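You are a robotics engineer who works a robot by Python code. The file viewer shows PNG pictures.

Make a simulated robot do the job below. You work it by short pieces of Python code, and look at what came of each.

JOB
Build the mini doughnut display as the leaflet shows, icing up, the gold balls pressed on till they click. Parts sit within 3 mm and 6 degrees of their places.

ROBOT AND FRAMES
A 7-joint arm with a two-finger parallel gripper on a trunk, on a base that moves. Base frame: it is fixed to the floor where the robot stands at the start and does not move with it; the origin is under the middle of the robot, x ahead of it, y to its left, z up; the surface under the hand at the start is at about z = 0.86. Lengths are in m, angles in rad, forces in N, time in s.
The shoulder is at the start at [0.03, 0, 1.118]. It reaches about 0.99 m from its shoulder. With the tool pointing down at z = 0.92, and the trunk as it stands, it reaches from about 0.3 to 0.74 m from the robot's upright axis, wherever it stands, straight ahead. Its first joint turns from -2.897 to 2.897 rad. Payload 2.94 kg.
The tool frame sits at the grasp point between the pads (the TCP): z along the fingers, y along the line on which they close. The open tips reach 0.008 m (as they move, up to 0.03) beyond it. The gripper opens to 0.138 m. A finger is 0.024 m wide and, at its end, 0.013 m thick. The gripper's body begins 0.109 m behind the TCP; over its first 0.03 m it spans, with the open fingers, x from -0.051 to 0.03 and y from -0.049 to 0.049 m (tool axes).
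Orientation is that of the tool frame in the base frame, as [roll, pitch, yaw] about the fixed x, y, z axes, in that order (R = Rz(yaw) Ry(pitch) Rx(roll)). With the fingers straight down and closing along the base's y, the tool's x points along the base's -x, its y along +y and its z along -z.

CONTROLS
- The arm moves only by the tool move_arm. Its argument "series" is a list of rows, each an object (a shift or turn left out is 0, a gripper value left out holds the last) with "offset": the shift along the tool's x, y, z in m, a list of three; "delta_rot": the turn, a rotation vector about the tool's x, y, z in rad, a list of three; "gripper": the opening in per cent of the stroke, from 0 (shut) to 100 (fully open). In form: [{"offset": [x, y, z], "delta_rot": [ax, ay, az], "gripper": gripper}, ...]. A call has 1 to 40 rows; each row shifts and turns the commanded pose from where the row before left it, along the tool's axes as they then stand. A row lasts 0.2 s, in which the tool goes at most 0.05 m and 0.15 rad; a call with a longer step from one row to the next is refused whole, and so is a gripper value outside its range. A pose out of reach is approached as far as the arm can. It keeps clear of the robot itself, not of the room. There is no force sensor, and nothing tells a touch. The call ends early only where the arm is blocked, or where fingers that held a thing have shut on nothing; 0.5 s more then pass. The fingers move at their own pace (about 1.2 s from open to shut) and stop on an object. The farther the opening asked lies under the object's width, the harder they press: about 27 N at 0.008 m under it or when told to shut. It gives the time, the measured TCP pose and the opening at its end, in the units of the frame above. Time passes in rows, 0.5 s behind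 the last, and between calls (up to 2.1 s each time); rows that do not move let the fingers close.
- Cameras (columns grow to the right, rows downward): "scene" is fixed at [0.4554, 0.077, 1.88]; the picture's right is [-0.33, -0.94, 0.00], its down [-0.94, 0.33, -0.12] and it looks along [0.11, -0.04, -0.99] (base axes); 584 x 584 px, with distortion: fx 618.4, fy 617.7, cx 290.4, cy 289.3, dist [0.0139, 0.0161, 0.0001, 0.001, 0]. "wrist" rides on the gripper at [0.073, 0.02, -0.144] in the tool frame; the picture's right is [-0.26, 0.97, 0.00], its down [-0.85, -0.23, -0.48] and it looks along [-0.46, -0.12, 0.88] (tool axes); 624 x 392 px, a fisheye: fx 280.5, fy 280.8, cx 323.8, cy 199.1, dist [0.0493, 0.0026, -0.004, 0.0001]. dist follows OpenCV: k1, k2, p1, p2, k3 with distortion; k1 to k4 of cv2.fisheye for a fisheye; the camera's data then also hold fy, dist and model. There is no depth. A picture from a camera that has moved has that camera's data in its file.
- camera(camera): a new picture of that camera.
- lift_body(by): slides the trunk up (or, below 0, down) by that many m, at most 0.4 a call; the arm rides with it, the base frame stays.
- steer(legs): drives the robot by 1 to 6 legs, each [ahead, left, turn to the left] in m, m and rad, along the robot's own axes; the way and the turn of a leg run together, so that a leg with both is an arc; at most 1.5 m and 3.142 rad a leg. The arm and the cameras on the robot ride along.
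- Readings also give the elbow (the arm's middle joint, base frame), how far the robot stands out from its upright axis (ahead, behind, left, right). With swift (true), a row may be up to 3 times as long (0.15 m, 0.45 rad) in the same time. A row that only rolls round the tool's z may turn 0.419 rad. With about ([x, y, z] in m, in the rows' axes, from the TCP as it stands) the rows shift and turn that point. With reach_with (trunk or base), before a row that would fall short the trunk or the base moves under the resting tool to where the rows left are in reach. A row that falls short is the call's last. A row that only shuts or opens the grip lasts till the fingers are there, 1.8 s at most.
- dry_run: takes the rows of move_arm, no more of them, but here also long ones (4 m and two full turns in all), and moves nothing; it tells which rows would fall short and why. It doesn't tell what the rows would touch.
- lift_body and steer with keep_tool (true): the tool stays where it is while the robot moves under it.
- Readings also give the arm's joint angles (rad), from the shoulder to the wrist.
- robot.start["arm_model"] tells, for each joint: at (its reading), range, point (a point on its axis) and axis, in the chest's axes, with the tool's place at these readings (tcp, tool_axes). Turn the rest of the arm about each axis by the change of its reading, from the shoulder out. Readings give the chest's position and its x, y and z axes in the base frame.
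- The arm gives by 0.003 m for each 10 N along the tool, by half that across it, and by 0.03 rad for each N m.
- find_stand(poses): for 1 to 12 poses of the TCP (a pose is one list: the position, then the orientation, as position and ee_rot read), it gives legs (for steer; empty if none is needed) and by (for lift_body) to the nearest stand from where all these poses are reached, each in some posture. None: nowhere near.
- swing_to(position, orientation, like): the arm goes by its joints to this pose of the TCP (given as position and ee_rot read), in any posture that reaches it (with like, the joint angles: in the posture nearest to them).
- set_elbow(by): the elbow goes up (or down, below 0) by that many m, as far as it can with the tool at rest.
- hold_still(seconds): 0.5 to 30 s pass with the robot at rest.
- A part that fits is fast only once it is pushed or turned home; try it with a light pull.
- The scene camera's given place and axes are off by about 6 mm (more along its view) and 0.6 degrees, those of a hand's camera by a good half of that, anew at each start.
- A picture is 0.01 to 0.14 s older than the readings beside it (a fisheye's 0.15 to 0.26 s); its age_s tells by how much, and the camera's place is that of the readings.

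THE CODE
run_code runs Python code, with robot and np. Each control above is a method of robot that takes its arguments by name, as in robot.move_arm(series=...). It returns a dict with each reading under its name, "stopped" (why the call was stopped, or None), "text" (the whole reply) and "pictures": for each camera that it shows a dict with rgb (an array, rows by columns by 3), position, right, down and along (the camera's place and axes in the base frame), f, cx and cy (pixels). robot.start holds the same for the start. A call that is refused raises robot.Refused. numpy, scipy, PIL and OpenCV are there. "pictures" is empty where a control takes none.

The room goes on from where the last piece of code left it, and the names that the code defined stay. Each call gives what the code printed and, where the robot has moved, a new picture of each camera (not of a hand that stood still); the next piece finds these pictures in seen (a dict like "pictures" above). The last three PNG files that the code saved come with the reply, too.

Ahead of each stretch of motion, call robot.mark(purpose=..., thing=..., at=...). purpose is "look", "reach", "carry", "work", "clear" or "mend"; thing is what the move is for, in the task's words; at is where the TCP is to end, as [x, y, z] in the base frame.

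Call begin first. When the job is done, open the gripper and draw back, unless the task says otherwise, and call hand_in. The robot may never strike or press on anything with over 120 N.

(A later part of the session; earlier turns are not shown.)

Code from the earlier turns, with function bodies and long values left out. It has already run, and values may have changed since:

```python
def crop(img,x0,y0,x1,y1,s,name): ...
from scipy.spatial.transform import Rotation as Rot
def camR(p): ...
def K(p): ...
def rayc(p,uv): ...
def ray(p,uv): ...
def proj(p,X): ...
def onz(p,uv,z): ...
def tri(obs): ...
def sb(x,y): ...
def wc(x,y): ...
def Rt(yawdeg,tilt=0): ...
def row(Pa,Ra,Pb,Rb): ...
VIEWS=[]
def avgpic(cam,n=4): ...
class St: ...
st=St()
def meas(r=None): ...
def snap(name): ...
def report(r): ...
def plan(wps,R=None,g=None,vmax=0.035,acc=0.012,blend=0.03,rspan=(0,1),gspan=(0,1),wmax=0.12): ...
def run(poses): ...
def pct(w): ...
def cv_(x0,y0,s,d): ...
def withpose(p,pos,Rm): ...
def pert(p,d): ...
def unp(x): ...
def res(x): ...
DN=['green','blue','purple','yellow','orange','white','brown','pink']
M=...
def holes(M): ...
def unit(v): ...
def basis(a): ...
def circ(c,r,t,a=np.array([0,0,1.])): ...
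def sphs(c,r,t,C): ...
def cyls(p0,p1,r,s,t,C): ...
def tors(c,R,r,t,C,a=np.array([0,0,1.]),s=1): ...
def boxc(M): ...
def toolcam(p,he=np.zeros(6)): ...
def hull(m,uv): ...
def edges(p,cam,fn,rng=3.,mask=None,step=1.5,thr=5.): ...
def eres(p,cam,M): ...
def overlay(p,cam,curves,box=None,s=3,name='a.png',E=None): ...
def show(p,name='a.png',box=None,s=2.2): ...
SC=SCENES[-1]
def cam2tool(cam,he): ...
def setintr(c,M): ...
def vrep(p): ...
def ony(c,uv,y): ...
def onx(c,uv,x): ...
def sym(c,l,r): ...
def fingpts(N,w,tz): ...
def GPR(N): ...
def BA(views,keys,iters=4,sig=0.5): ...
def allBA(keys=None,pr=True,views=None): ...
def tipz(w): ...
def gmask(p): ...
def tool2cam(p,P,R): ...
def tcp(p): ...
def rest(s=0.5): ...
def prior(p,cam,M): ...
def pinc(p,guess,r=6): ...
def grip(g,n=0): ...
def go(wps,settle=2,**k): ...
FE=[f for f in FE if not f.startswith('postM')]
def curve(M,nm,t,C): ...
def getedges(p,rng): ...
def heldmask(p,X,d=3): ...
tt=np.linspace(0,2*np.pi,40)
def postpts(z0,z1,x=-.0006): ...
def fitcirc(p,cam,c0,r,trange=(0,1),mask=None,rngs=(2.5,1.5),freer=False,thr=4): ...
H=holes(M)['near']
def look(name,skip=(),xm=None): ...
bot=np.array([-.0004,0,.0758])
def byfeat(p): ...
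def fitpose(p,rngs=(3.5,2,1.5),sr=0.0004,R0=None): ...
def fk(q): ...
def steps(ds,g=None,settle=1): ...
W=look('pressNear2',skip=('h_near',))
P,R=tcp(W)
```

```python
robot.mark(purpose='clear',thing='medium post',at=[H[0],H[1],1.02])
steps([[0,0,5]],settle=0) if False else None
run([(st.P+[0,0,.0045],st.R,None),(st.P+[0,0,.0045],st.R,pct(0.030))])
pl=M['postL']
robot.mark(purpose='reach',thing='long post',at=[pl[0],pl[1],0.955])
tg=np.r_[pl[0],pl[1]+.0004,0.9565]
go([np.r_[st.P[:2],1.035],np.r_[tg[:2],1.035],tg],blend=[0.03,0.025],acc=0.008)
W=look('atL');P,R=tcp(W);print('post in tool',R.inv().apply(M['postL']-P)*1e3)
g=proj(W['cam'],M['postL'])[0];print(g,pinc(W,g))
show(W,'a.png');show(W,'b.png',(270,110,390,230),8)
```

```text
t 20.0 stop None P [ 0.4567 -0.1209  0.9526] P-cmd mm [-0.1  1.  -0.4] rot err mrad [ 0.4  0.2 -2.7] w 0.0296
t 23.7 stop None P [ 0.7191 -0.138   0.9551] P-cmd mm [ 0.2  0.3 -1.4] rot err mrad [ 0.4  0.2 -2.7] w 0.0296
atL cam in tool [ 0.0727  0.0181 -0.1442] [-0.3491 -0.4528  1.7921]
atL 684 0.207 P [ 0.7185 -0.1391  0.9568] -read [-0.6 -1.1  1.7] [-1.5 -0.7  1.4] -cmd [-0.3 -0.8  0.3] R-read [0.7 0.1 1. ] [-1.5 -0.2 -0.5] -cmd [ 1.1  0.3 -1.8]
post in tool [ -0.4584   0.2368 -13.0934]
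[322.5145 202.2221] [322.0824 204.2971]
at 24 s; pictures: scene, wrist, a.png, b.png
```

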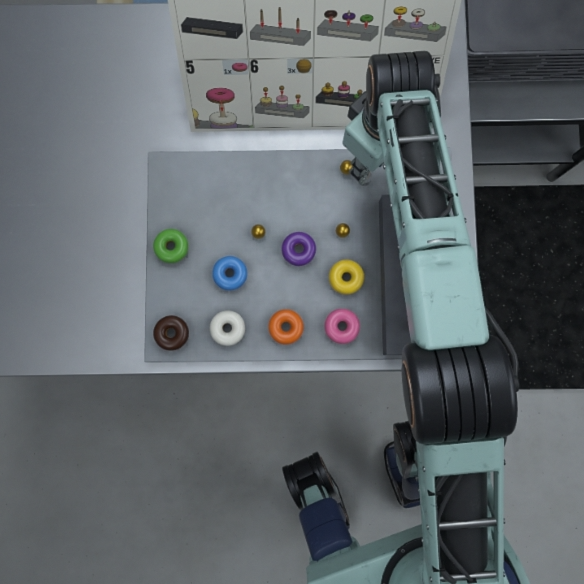

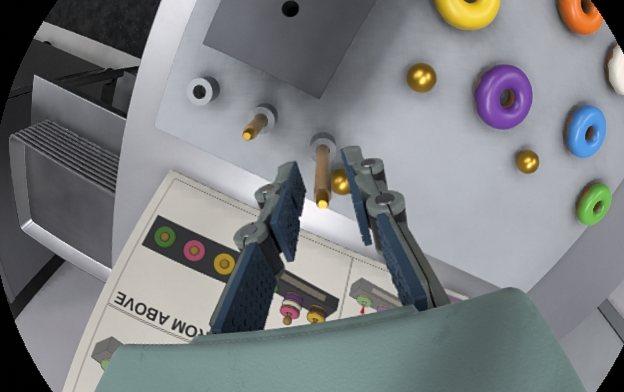

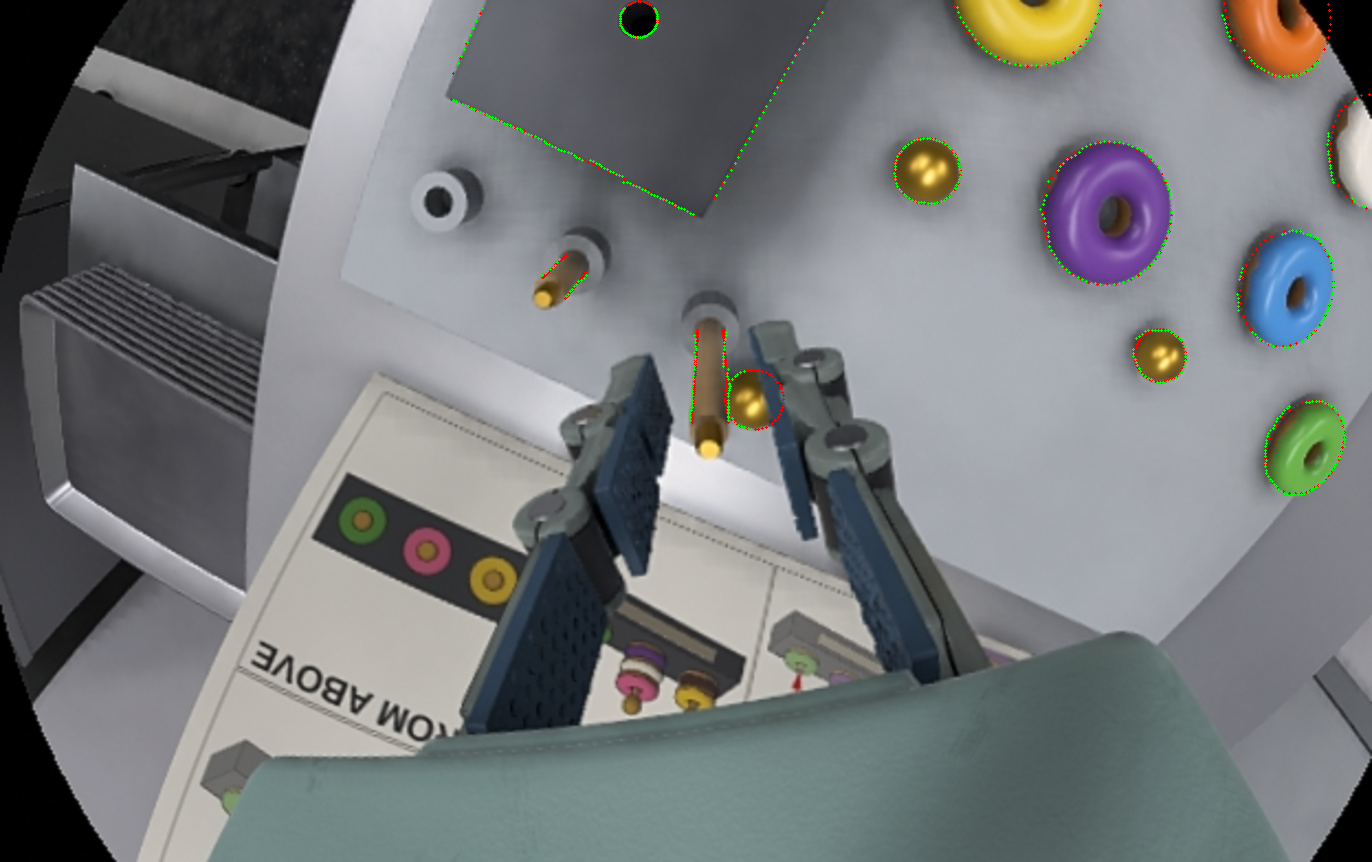

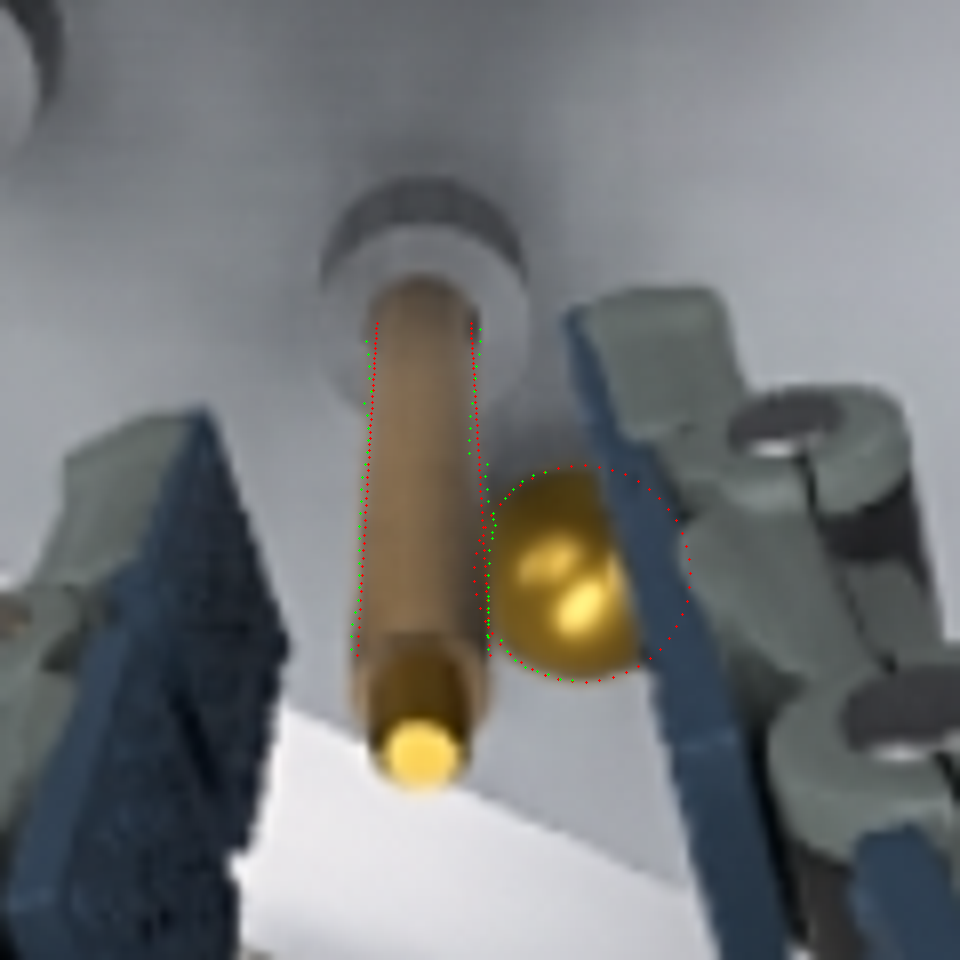

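```python
W['pts']={k:pinc(W,proj(W['cam'],M[k])[0]) for k in('postL','postS')};W['feats'].remove('ball1')
KEY=[SC]+VIEWS[:5]+[VIEWS[6],VIEWS[7],W]
allBA(views=KEY)
Pg,Rg=tcp(W);top=Rg.inv().apply(M['postL']-Pg);bot=Rg.inv().apply(np.r_[M['postL'][:2],M['bdim'][2]-.040]-Pg);print('top,bot in tool',top*1e3,bot*1e3)
assert abs(top[1])<0.001
grip(0,0)
assert 0.005<st.last['gripper_width']<0.012
H=holes(M)['mid']
robot.mark(purpose='carry',thing='long post',at=[H[0],H[1],0.972])
FE=[f for f in FE if not f.startswith(('postL','h_near'))]
off=st.R.apply(bot);tg=H-off+[0,.0006,.009]
ps=plan([np.r_[st.P[:2],1.04],np.r_[tg[:2],1.04],tg+[0,0,.001]],blend=[0.035,0.02],acc=0.008)
run(ps+[(tg,st.R,None)]*3)
W=look('overMid',xm=postpts(top[2],bot[2],bot[0]));P,R=tcp(W)
print('hole-bottom',(H-(P+R.apply(bot)))*1e3,pinc(W,[322,204]))
overlay(W,W['cam'],[circ(P+R.apply(bot),.005,tt),circ(H,.0054,tt)],(305,125,340,160),25,'a.png',W['E']);show(W,'b.png')
```

```text
base [ 538.01 -148.95 -329.36] +- [0.49 0.32 1.23]
bdim [259.81  89.84 908.39  84.96   5.39] +- [0.4  0.15 1.16 0.14 0.03]
don [879.45  14.59  14.  ] +- [1.17 0.13 0.12]
ball [879.62  11.78] +- [1.18 0.04]
post [4.83 3.   8.  ] +- [0.04 1.   1.  ]
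green [716.76 206.63] +- [0.7  0.67]
blue [640.63 128.81] +- [0.6  0.53]
purple [641.18   7.27] +- [0.54 0.4 ]
yellow [570.52 -51.17] +- [0.5  0.35]
orange [525.85  70.37] +- [0.54 0.45]
white [555.89 161.6 ] +- [0.6  0.56]
brown [578.85 251.12] +- [0.68 0.7 ]
pink [496.6  -16.65] +- [0.51 0.38]
ball1 [ 746.07 -116.56] +- [0.62 0.41]
ball2 [646.4  -72.51] +- [0.52 0.35]
ball3 [691.4  61.2] +- [0.59 0.48]
postL [ 719.33 -138.67  969.65] +- [0.58 0.37 1.23]
postM [ 683.97 -242.73  950.88] +- [0.6  0.39 1.25]
postS [ 701.38 -190.58  930.24] +- [0.64 0.42 1.43]
he [-2.49  0.82  0.47 -3.29 -5.09  0.43] +- [0.43 0.24 1.1  1.81 1.79 1.39]
intr [-0.71  0.51 -1.71] +- [0.27 0.51 0.48]
gv [-0.38 -0.05  0.2  -0.02 -0.33 -0.48] +- [0.35 0.35 0.35 0.98 0.99 0.99]
fing [11.28 12.54 13.7  34.68 14.8  74.79] +- [0.13 0.37 0.34 0.81 0.32 0.74]
fw [138.07  61.04  38.26] +- [0.69 0.4  0.35]
fz [ 8.05 28.78 29.71] +- [0.78 0.91 0.92]
mat [ 869.48 -323.5   423.3   781.66  -51.86  466.84] +- [  1.21 100.   100.   100.   100.   100.  ]
start 974 0.157 P [0.4315 0.0265 1.1237] -read [-0.5  0.3 -1. ] [0.1 0.9 1. ] -cmd [-0.2 -0.  -0.3] R-read [0.5 1.5 0.7] [ 0.4  2.1 -1.4] -cmd [-0.   0.5  0.1]
afterdrive 1006 0.136 P [0.5009 0.0269 1.1237] -read [ 0.7 -0.2 -0.3] [ 2.   0.5 -0.5] -cmd [ 0.7 -0.2 -0.3] R-read [-0.5  2.5  0.8] [-0.6  1.5  1.3] -cmd [-1.1  1.5  2.2]
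way1 957 0.153 P [ 0.6003 -0.1495  1.0603] -read [-0.9  2.4  0.3] [-0.2  2.9  0.5] -cmd [0.3 0.5 0.3] R-read [-1.7 -0.9 -8.9] [-0.8 -1.3 -5.8] -cmd [ 2.2  2.2 -4.1]
preM 814 0.176 P [ 0.6844 -0.2445  0.9939] -read [ 1.4 -0.6  0.3] [ 0.5  0.8 -0.6] -cmd [ 1.4 -0.5 -1.1] R-read [-0.  -1.3  1.4] [-0.2 -1.8  1.7] -cmd [-0.3  0.8  0.7]
atM3 698 0.193 P [ 0.6839 -0.2431  0.9444] -read [0.6 0.9 0.3] [-0.5 -0.6  0. ] -cmd [ 0.4 -0.3 -1.1] R-read [ 1.3 -0.8  0.6] [1.5 0.3 0.5] -cmd [ 2.8  2.1 -0.2]
overNear 503 0.156 P [ 0.4595 -0.1229  0.9967] -read [-0.3 -0.6 -0.4] [ 0.1 -0.3 -0.3] -cmd [ 1.9 -1.  -0.3] R-read [-0.6  0.5  0.5] [0.6 0.1 0.7] -cmd [ 1.8  1.6 -0.2]
overNear2 531 0.197 P [ 0.4554 -0.1217  0.9868] -read [-0.2  1.  -1.3] [-0.2 -0.9 -0.3] -cmd [-0.1 -0.9 -1.2] R-read [-0.3 -1.2 -0.1] [-0.4 -2.1 -0.9] -cmd [ 2.1 -0.1 -0.9]
atL 665 0.181 P [ 0.7189 -0.1389  0.9563] -read [-0.2 -0.9  1.2] [-1.  -0.4  0.8] -cmd [ 0.1 -0.7 -0.2] R-read [1.1 0.9 0.9] [-0.7  0.7 -0.4] -cmd [ 1.4  1.  -1.9]
top,bot in tool [ -0.469    0.0972 -13.3128] [-0.5044 -0.0784 87.9539]
t 24.5 stop None P [ 0.7191 -0.138   0.9552] P-cmd mm [ 0.2  0.3 -1.3] rot err mrad [ 0.4  0.2 -2.7] w 0.0097
t 27.6 stop None P [ 0.5361 -0.1473  1.0054] P-cmd mm [-1.4  1.2  0.1] rot err mrad [ 0.4  0.2 -2.7] w 0.0097
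overMid cam in tool [ 0.0724  0.0194 -0.1427] [-0.348  -0.4538  1.7926]
overMid 744 0.158 P [ 0.5363 -0.1479  1.0045] -read [ 0.2 -0.6 -0.9] [-0.4 -1.1  0.2] -cmd [-1.2  0.6 -0.8] R-read [-0.4  0.1  0.8] [-1.1  0.2  0.3] -cmd [-0.   0.3 -1.9]
hole-bottom [ 1.2092 -1.2013 -8.1783] [322.1218 204.3839]
at 28 s; pictures: scene, wrist, a.png, b.png
```

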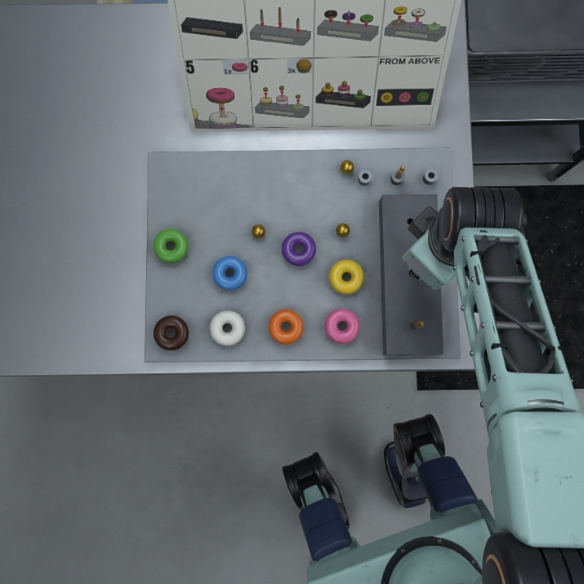

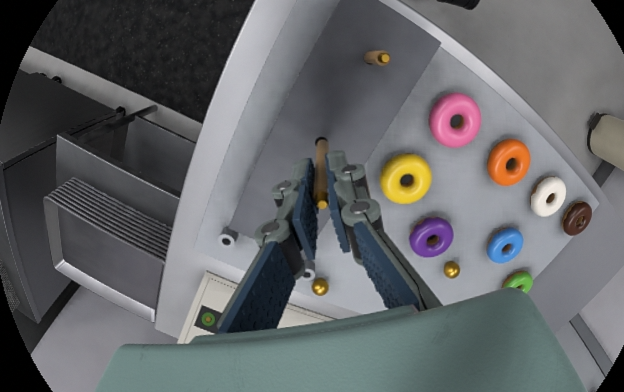

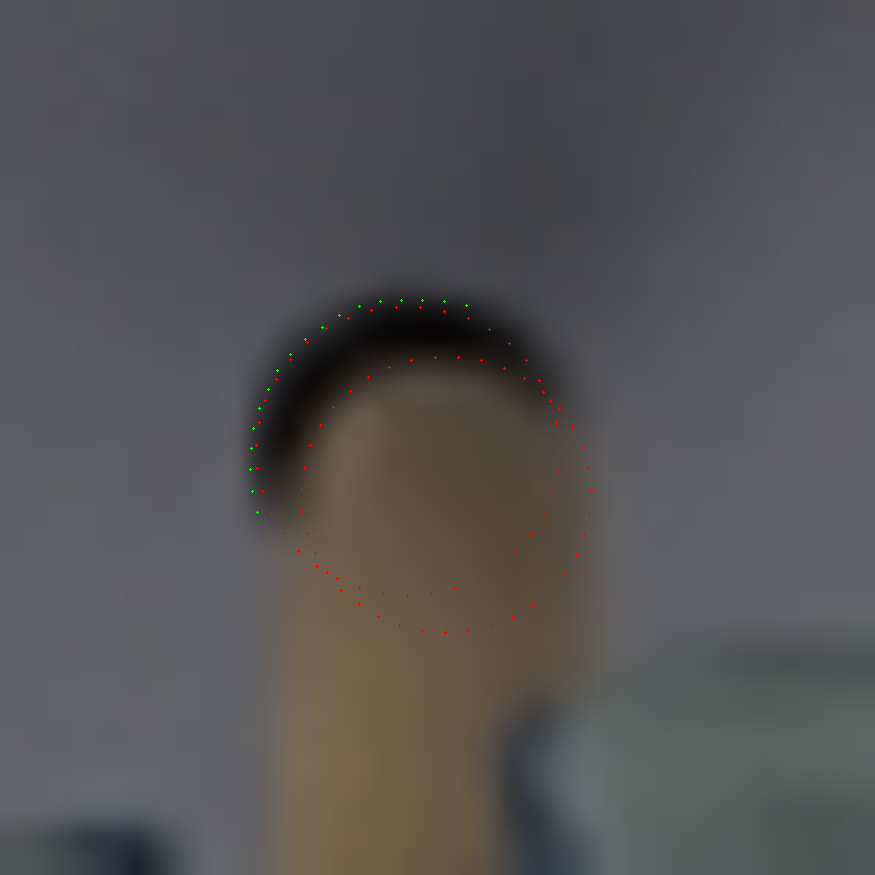

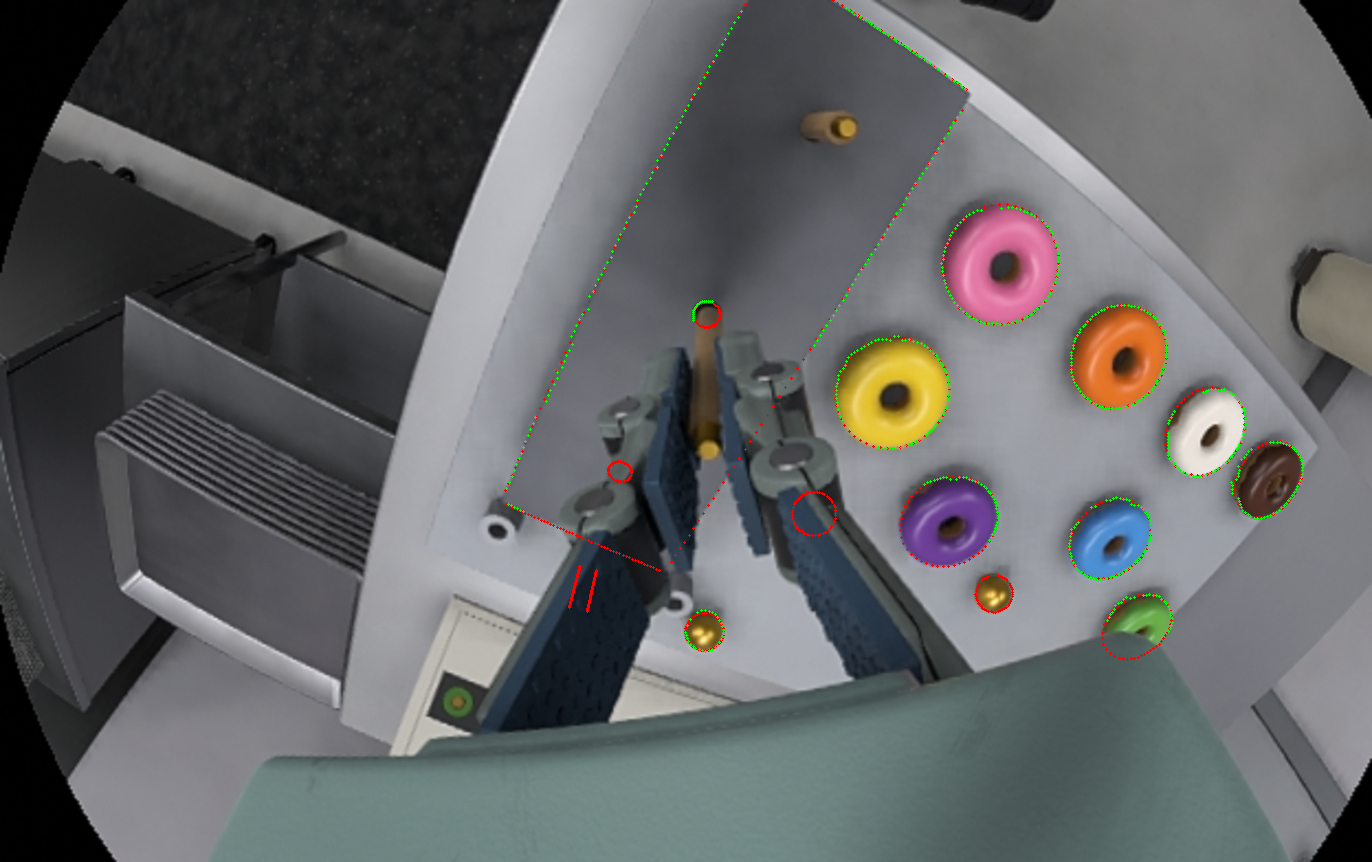

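```python
KEY.append(W)
steps([[0.8,-0.9,-2.5],[0,0,-3],[0,0,-2.5],[0,0,-2.5],[0,0,-2.5]],settle=1)
W=look('inMid1',skip=('h_mid',));P,R=tcp(W)
e=(H-(P+R.apply(bot)))*1e3;pc=pinc(W,[322,204]);print('hole-bottom',e,pc)
if P[2]-st.P[2]<0.001 and abs(pc[1]-204.4)<1.5:
    robot.mark(purpose='work',thing='long post',at=[H[0],H[1],0.972])
    steps([[0.6*e[0],0.6*e[1],-5],[0,0,-9],[0,0,-5],[0,0,-(27.5-19-e[2])]],settle=2)
    W=look('inMid2',skip=('h_mid',));P,R=tcp(W)
    print('hole-bottom',(H-(P+R.apply(bot)))*1e3,pinc(W,[322,205]))
crop(W['rgb'],280,110,370,215,10,'a.png')
```

```text
t 29.1 stop None P [ 0.5377 -0.1494  0.9918] P-cmd mm [-0.6 -0.  -0.5] rot err mrad [ 0.4  0.2 -2.7] w 0.0097
inMid1 cam in tool [ 0.0725  0.0192 -0.1436] [-0.3482 -0.4546  1.792 ]
inMid1 726 0.18 P [ 0.5381 -0.1496  0.9929] -read [ 0.4 -0.2  1.1] [-0.3 -0.5  1.3] -cmd [-0.2 -0.2  0.6] R-read [ 0.3 -0.1  0.4] [-0.1  0.7 -0.5] -cmd [ 0.7  0.1 -2.3]
hole-bottom [-0.608   0.4257  3.4278] [321.8895 204.5659]
t 30.3 stop None P [ 0.5389 -0.15    0.9714] P-cmd mm [ 0.9 -0.9  3.1] rot err mrad [ 0.8 -0.7 -2.7] w 0.0097
inMid2 cam in tool [ 0.0741  0.0197 -0.145 ] [-0.3494 -0.4543  1.7917]
inMid2 682 0.179 P [ 0.538  -0.1495  0.9715] -read [-0.9  0.5  0.1] [ 0.   0.2 -1.1] -cmd [ 0.1 -0.4  3.3] R-read [ 0.5 -0.6  0.7] [-0.8  0.5 -0.6] -cmd [ 1.3 -1.3 -2.1]
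hole-bottom [-0.6363  0.3307 24.7898] [321.7677 204.6438]
at 30 s; pictures: scene, wrist, a.png
```

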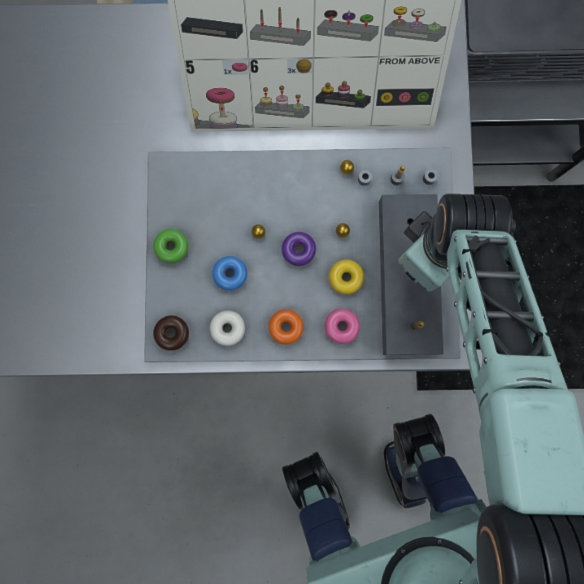

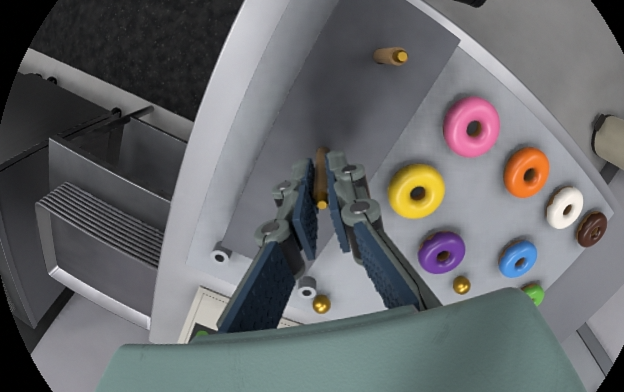

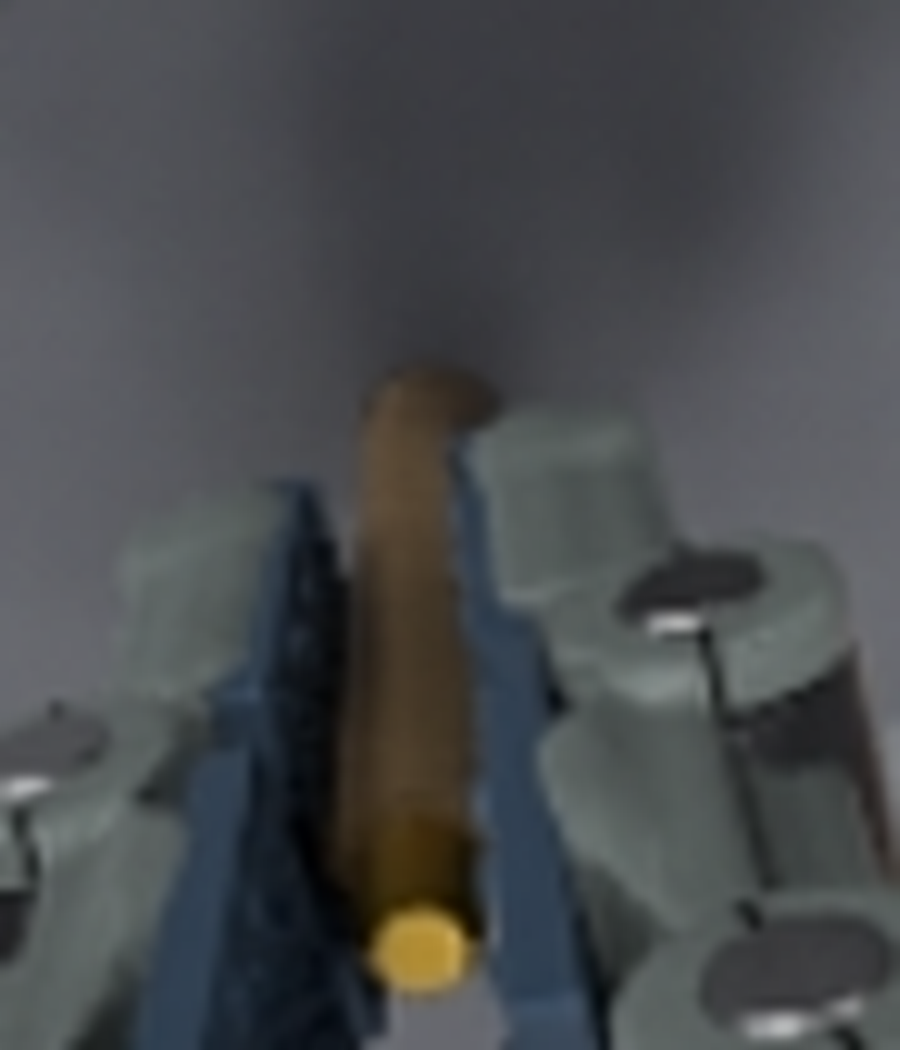

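```python
robot.mark(purpose='clear',thing='long post',at=[H[0],H[1],1.04])
run([(st.P+[0,0,.0025],st.R,None),(st.P+[0,0,.0025],st.R,pct(0.026))])
pl=M['postS']
robot.mark(purpose='reach',thing='short post',at=[pl[0],pl[1],0.93])
tg=np.r_[pl[0],pl[1]+.0004,0.9305]
go([np.r_[st.P[:2],1.05],np.r_[tg[:2],1.0],tg],blend=[0.03,0.03],acc=0.008)
FE.remove('h_mid')
W=look('atS');P,R=tcp(W);print('post in tool',R.inv().apply(M['postS']-P)*1e3)
g=proj(W['cam'],M['postS'])[0];print(g,pinc(W,g))
show(W,'a.png');show(W,'b.png',(270,110,390,230),8)
```

```text
t 31.1 stop None P [ 0.539  -0.1496  0.9703] P-cmd mm [ 1.  -0.5 -0.5] rot err mrad [ 0.8 -0.7 -2.7] w 0.0255
t 34.1 stop None P [ 0.7003 -0.1893  0.9297] P-cmd mm [-1.1  0.9 -0.8] rot err mrad [ 0.8 -0.7 -2.7] w 0.0255
atS cam in tool [ 0.0718  0.0185 -0.1444] [-0.347  -0.4541  1.7933]
atS 629 0.221 P [ 0.7013 -0.1898  0.9301] -read [ 1.  -0.5  0.4] [-0.5 -0.3 -0.2] -cmd [-0.1  0.4 -0.4] R-read [1.1 0.4 1.4] [1.1 0.2 1.7] -cmd [ 1.9 -0.3 -1.4]
post in tool [ 0.2392 -0.7849 -0.1597]
[320.4935 190.5338] [320.1128 190.8793]
at 34 s; pictures: scene, wrist, a.png, b.png
```

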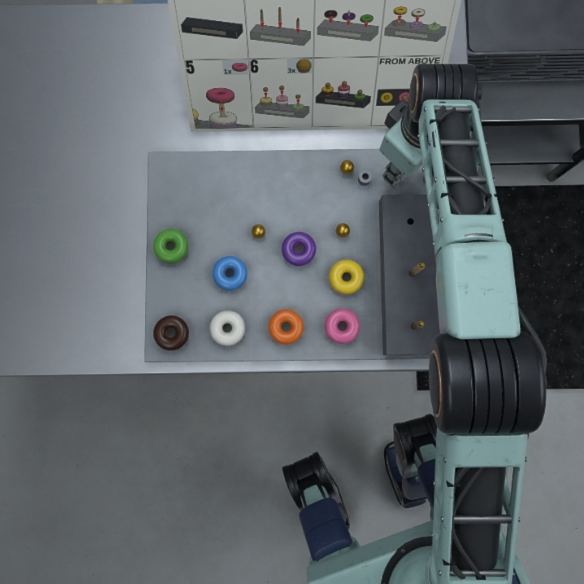

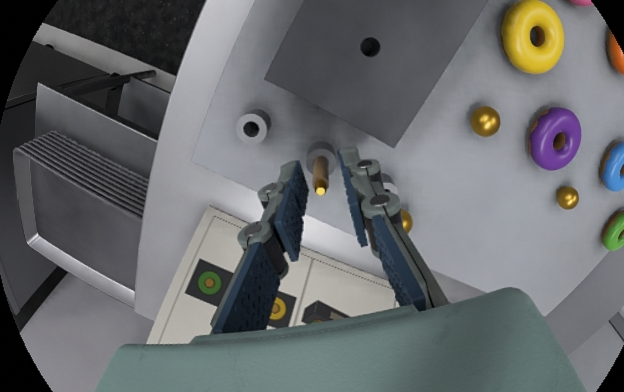

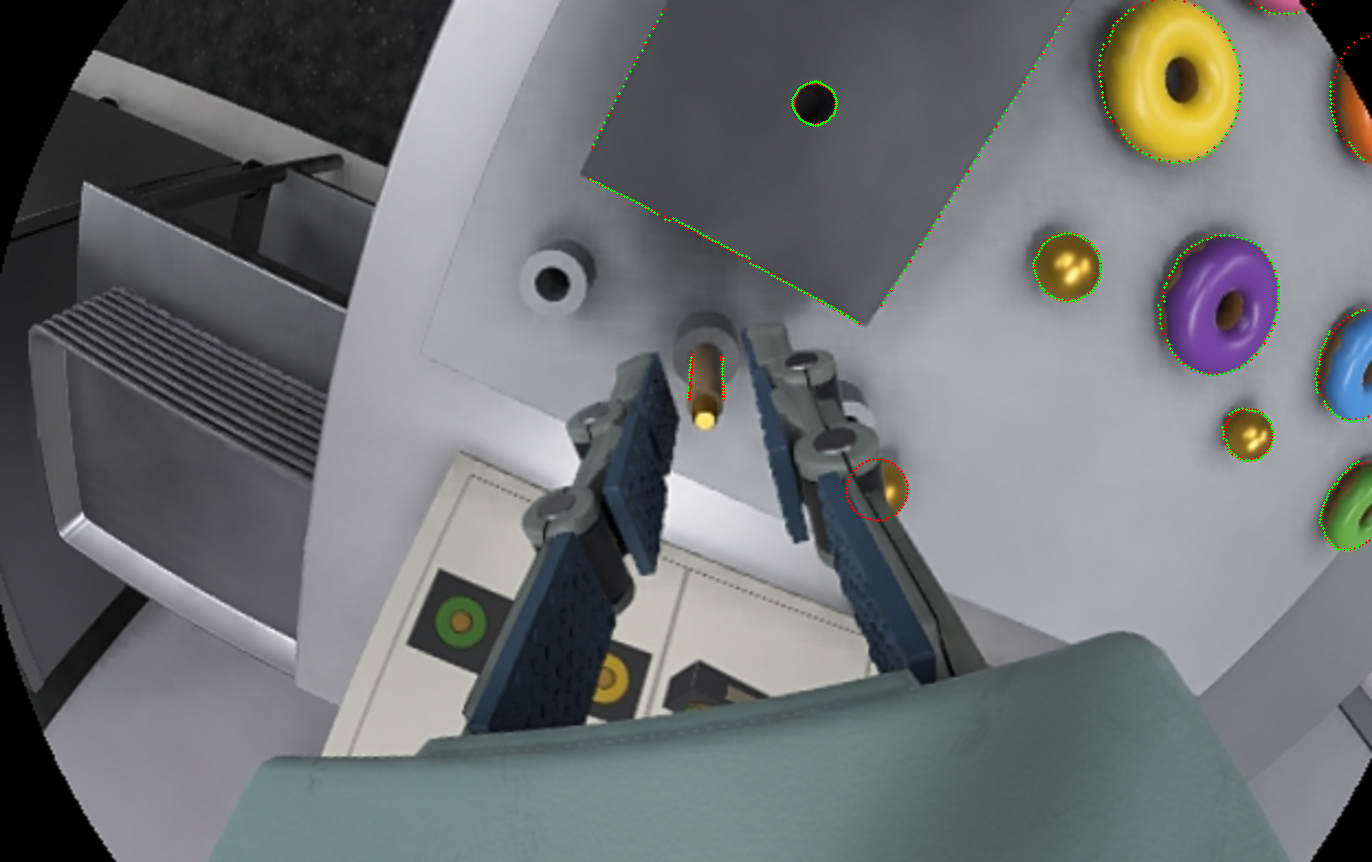

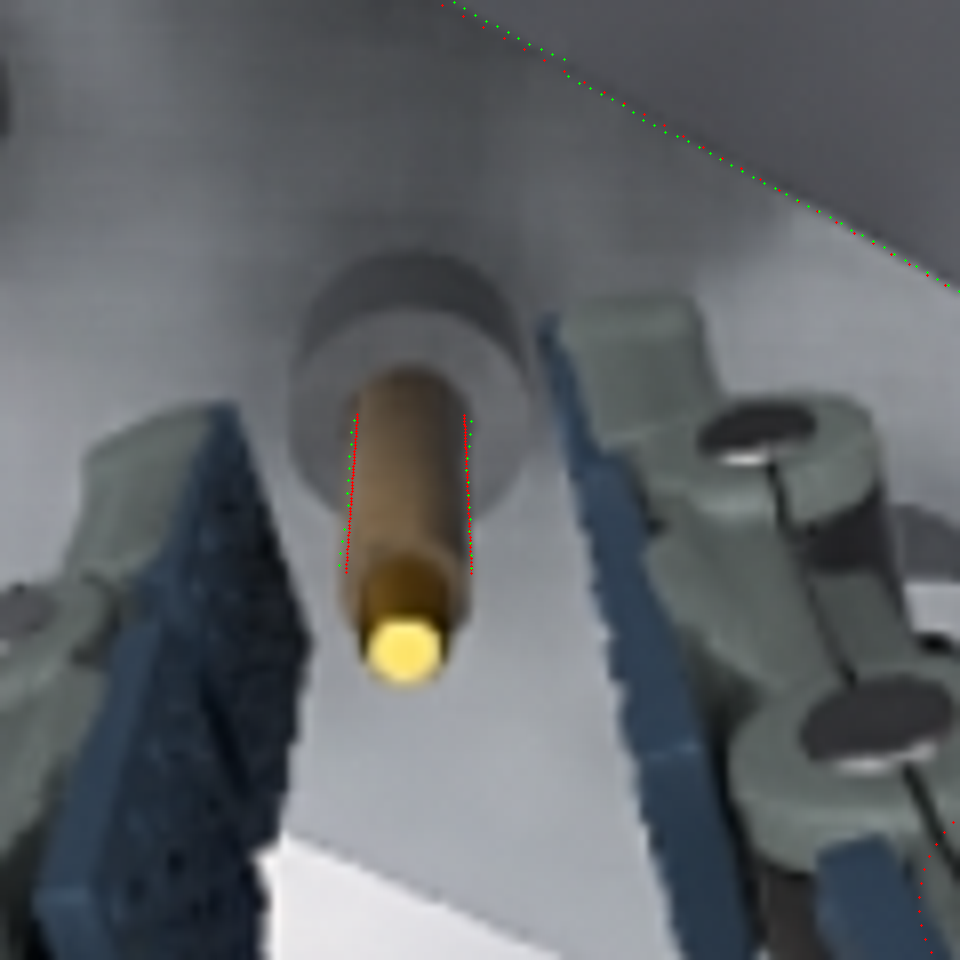

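```python
W['pts']={'postS':pinc(W,g)};KEY.append(W)
allBA(views=KEY,pr=False);print({k:np.round(M[k]*1e3,1) for k in('base','bdim','postS','he','intr')})
Pg,Rg=tcp(W);top=Rg.inv().apply(M['postS']-Pg);bot=Rg.inv().apply(np.r_[M['postS'][:2],M['bdim'][2]-.040]-Pg);print('top,bot in tool',top*1e3,bot*1e3)
Pn=st.P+st.R.apply([0,-.0006,0]);run([(Pn,st.R,0),(Pn,st.R,0),(Pn,st.R,0)])
assert 0.005<st.last['gripper_width']<0.012
top[1]=0;bot[1]=-.0001
H=holes(M)['far']
robot.mark(purpose='carry',thing='short post',at=[H[0],H[1],0.945])
FE=[f for f in FE if not f.startswith(('postS',))]
off=st.R.apply(bot);tg=H-off+[0,.0002,.009]
ps=plan([np.r_[st.P[:2],1.0],np.r_[tg[:2],1.0],tg+[0,0,.001]],blend=[0.025,0.015],acc=0.008)
run(ps+[(tg,st.R,None)]*3)
W=look('overFar',xm=postpts(top[2],bot[2],bot[0]));P,R=tcp(W)
print('hole-bottom',(H-(P+R.apply(bot)))*1e3,pinc(W,[322,191]))
overlay(W,W['cam'],[circ(P+R.apply(bot),.005,tt),circ(H,.0054,tt)],(305,135,340,170),25,'a.png',W['E']);show(W,'b.png')
```

```text
{'base': array([ 537.9, -148.8, -329.7]), 'bdim': array([259.7,  89.9, 908.5,  84.9,   5.4]), 'postS': array([ 701.3, -190.5,  930.3]), 'he': array([-2.5,  0.9,  0.5, -3.4, -5.1,  0.3]), 'intr': array([-0.8,  0.6, -1.8])}
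top,bot in tool [ 0.2716 -0.8505 -0.2354] [ 0.3397 -0.9562 61.6165]
t 35.3 stop None P [ 0.7012 -0.1916  0.9309] P-cmd mm [-0.4 -0.9  0.4] rot err mrad [ 0.8 -0.7 -2.7] w 0.0097
t 37.8 stop None P [ 0.6184 -0.1758  0.9799] P-cmd mm [-0.1  0.1  0.8] rot err mrad [ 0.8 -0.7 -2.7] w 0.0097
overFar cam in tool [ 0.0728  0.0186 -0.144 ] [-0.3467 -0.4536  1.7907]
overFar 811 0.157 P [ 0.618  -0.1755  0.9794] -read [-0.4  0.3 -0.5] [-0.7  0.7 -0.7] -cmd [-0.4  0.4  0.3] R-read [-0.3  0.8  1.4] [ 0.5  0.4 -0.8] -cmd [ 0.5  0.1 -1.4]
hole-bottom [ 0.4551 -0.62   -9.3044] [322.6406 191.9079]
at 38 s; pictures: scene, wrist, a.png, b.png
```

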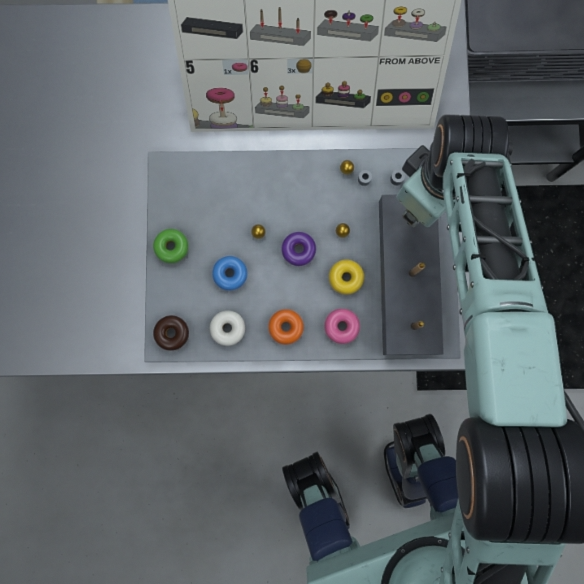

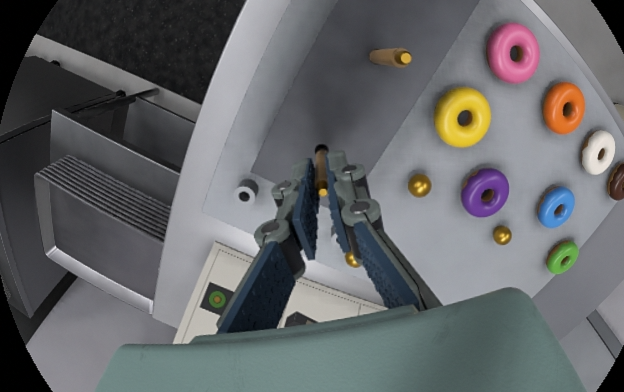

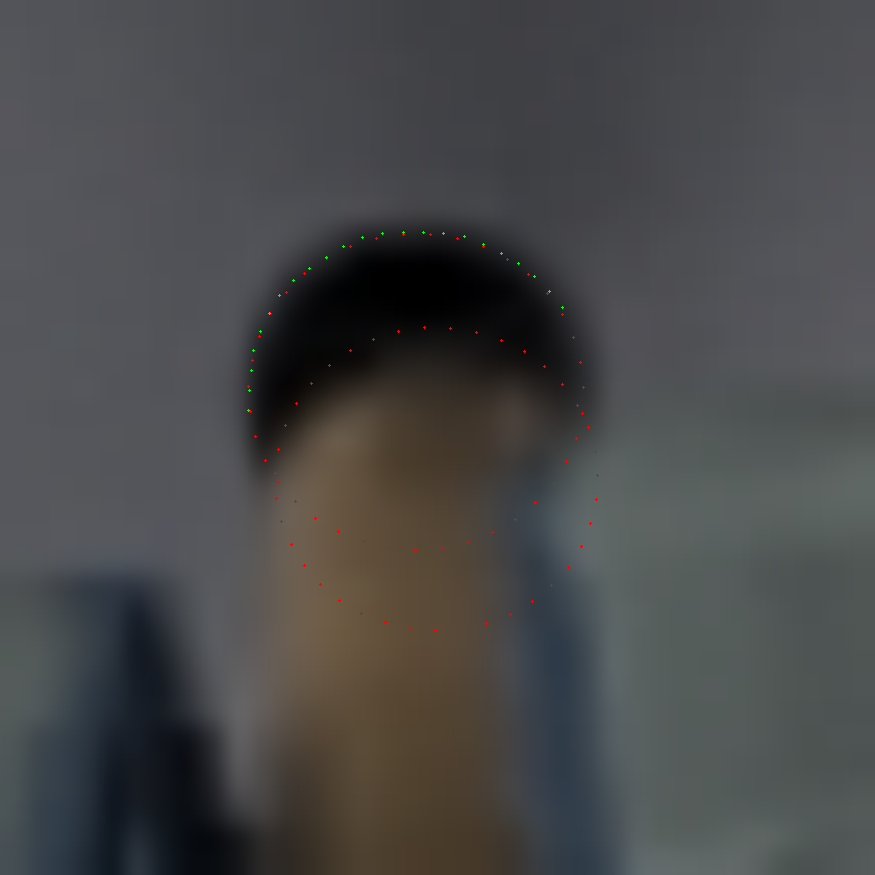

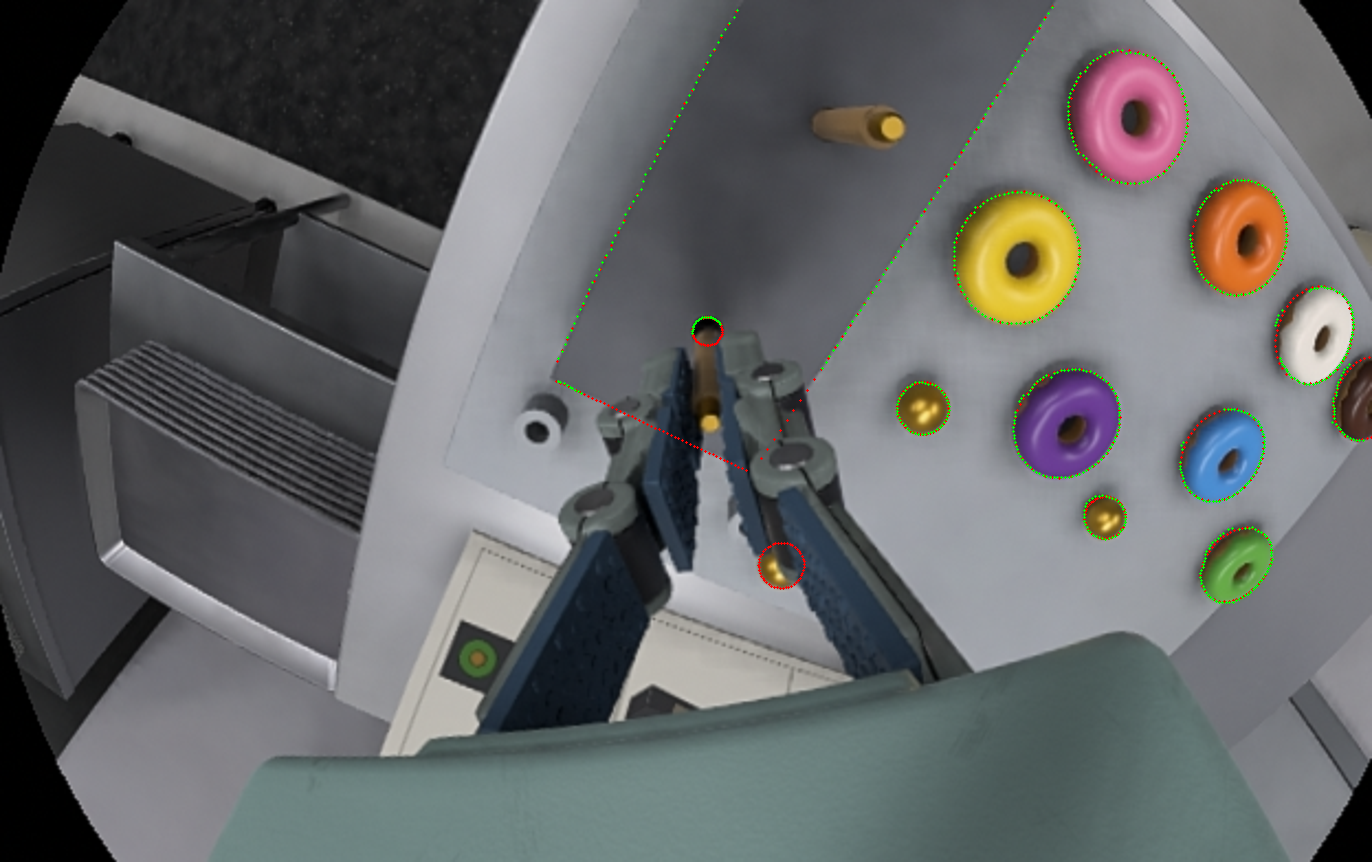

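```python
KEY.append(W);bot[0]=-.0003
steps([[-0.3,-0.65,-3],[0,0,-3.5],[0,0,-2.5],[0,0,-2.5],[0,0,-2.5]],settle=1)
W=look('inFar1',skip=('h_far',));P,R=tcp(W)
e=(H-(P+R.apply(bot)))*1e3;pc=pinc(W,[322,192]);print('hole-bottom',e,pc)
if P[2]-st.P[2]<0.0013 and abs(pc[1]-191.9)<1.5:
    robot.mark(purpose='work',thing='short post',at=[H[0],H[1],0.945])
    steps([[0.6*e[0],0.6*e[1],-5],[0,0,-9],[0,0,-5],[0,0,-(27-19-e[2])]],settle=2)
    W=look('inFar2',skip=('h_far',));P,R=tcp(W)
    print('hole-bottom',(H-(P+R.apply(bot)))*1e3,pinc(W,[322,192]))
crop(W['rgb'],280,110,370,215,10,'a.png')
# finger clearance against yaw for each doughnut, in build order
rem=DN+['ball1','ball2','ball3']
for k in['brown','purple','green','yellow','white','pink']:
    rem.remove(k);o=[]
    for y in range(-60,61,10):
        Rz=Rot.from_euler('z',y,degrees=True);c=9
        for j in rem:
            q=Rz.inv().apply(np.r_[M[j]-M[k],0]);dx=max(abs(q[0])-.013,0);dy=max(abs(q[1])-.053,0,.037-abs(q[1]))
            c=min(c,np.hypot(dx,dy)-(.012 if j.startswith('ball') else .029))
        o.append((y,round(c*1e3)))
    print(k,o)
```

```text
t 39.2 stop None P [ 0.6192 -0.1753  0.9637] P-cmd mm [ 1.   1.2 -1.4] rot err mrad [ 0.4  0.2 -2.7] w 0.0097
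inFar1 cam in tool [ 0.0731  0.0189 -0.1456] [-0.3477 -0.4547  1.7921]
inFar1 781 0.184 P [ 0.6181 -0.1757  0.9669] -read [-1.1 -0.4  3.2] [-1.1 -0.1  1.3] -cmd [-0.1  0.8  1.8] R-read [0.5 0.1 1. ] [0.6 0.7 0.4] -cmd [ 0.9  0.3 -1.7]
hole-bottom [-0.1959 -0.6875  3.2483] [322.5842 191.9334]
brown [(-60, 25), (-50, 17), (-40, 12), (-30, 9), (-20, 10), (-10, 10), (0, 9), (10, 11), (20, 17), (30, 24), (40, 33), (50, 41), (60, 48)]
purple [(-60, 7), (-50, 8), (-40, 8), (-30, 7), (-20, 10), (-10, 13), (0, 15), (10, 14), (20, 14), (30, 17), (40, 24), (50, 33), (60, 41)]
green [(-60, 25), (-50, 26), (-40, 27), (-30, 25), (-20, 27), (-10, 32), (0, 39), (10, 47), (20, 56), (30, 63), (40, 70), (50, 71), (60, 64)]
yellow [(-60, 25), (-50, 32), (-40, 39), (-30, 46), (-20, 46), (-10, 39), (0, 32), (10, 25), (20, 16), (30, 8), (40, 1), (50, -2), (60, -1)]
white [(-60, 25), (-50, 18), (-40, 14), (-30, 13), (-20, 14), (-10, 13), (0, 13), (10, 16), (20, 23), (30, 18), (40, 12), (50, 8), (60, 8)]
pink [(-60, 21), (-50, 14), (-40, 9), (-30, 8), (-20, 10), (-10, 9), (0, 9), (10, 13), (20, 19), (30, 27), (40, 36), (50, 44), (60, 50)]
at 39 s; pictures: scene, wrist, a.png
```

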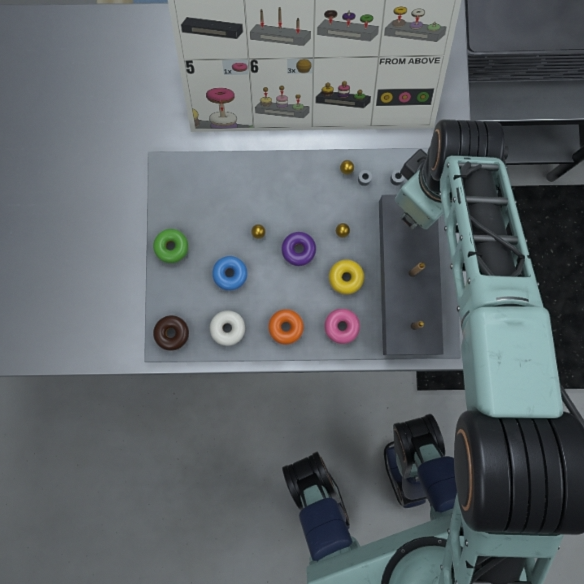

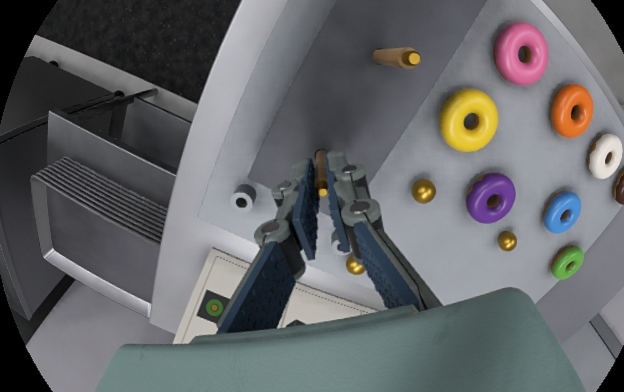

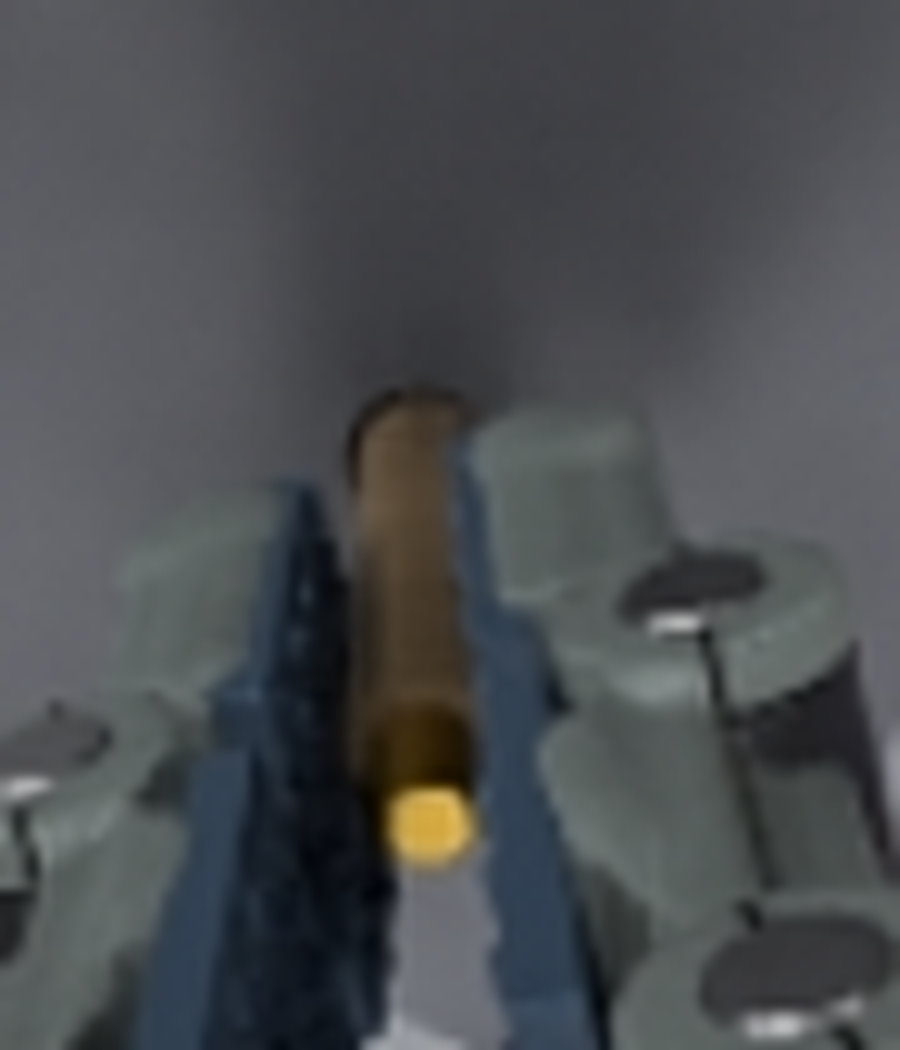

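```python
robot.mark(purpose='work',thing='short post',at=[H[0],H[1],0.945])
steps([[-.2,-.5,-5],[0,0,-9],[0,0,-5],[0,0,-3]],settle=2)
W=look('inFar2',skip=('h_far',));P,R=tcp(W)
print('hole-bottom',(H-(P+R.apply(bot)))*1e3,pinc(W,[322,192]))
crop(W['rgb'],280,110,370,215,10,'a.png')
FE.remove('h_far')
# doughnut inner holes
for p in (VIEWS[2],VIEWS[1]):
  for k in['pink','yellow','orange']:
    c,r,e=fitcirc(p,p['cam'],np.r_[M[k],.879],.007,freer=True);print(k,(c[:2]-M[k])*1e3,r)
```

```text
t 40.4 stop None P [ 0.6168 -0.1766  0.9451] P-cmd mm [-1.2  0.4  2. ] rot err mrad [ 0.8 -0.7 -2.7] w 0.0097
inFar2 cam in tool [ 0.0709  0.0175 -0.1439] [-0.3509 -0.4556  1.791 ]
inFar2 748 0.202 P [ 0.6182 -0.177   0.9453] -read [ 1.4 -0.4  0.2] [-1.5 -0.2 -0.2] -cmd [ 0.2 -0.   2.2] R-read [ 0.3 -0.7  1.4] [-1.4  2.  -0.4] -cmd [ 1.1 -1.5 -1.4]
hole-bottom [-0.4148  0.6404 24.8434] [322.3684 191.7665]
pink [-0.4477  1.6334] 0.008006078075303525
yellow [0.1748 1.5243] 0.008054503734052362
orange [0.0784 3.4524] 0.008001522976959228
pink [ 0.7538 -1.1301] 0.008048942422222002
yellow [ 1.3565 -1.2646] 0.007813344386340348
orange [1.2802 0.362 ] 0.00814244816037206
at 40 s; pictures: scene, wrist, a.png
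```

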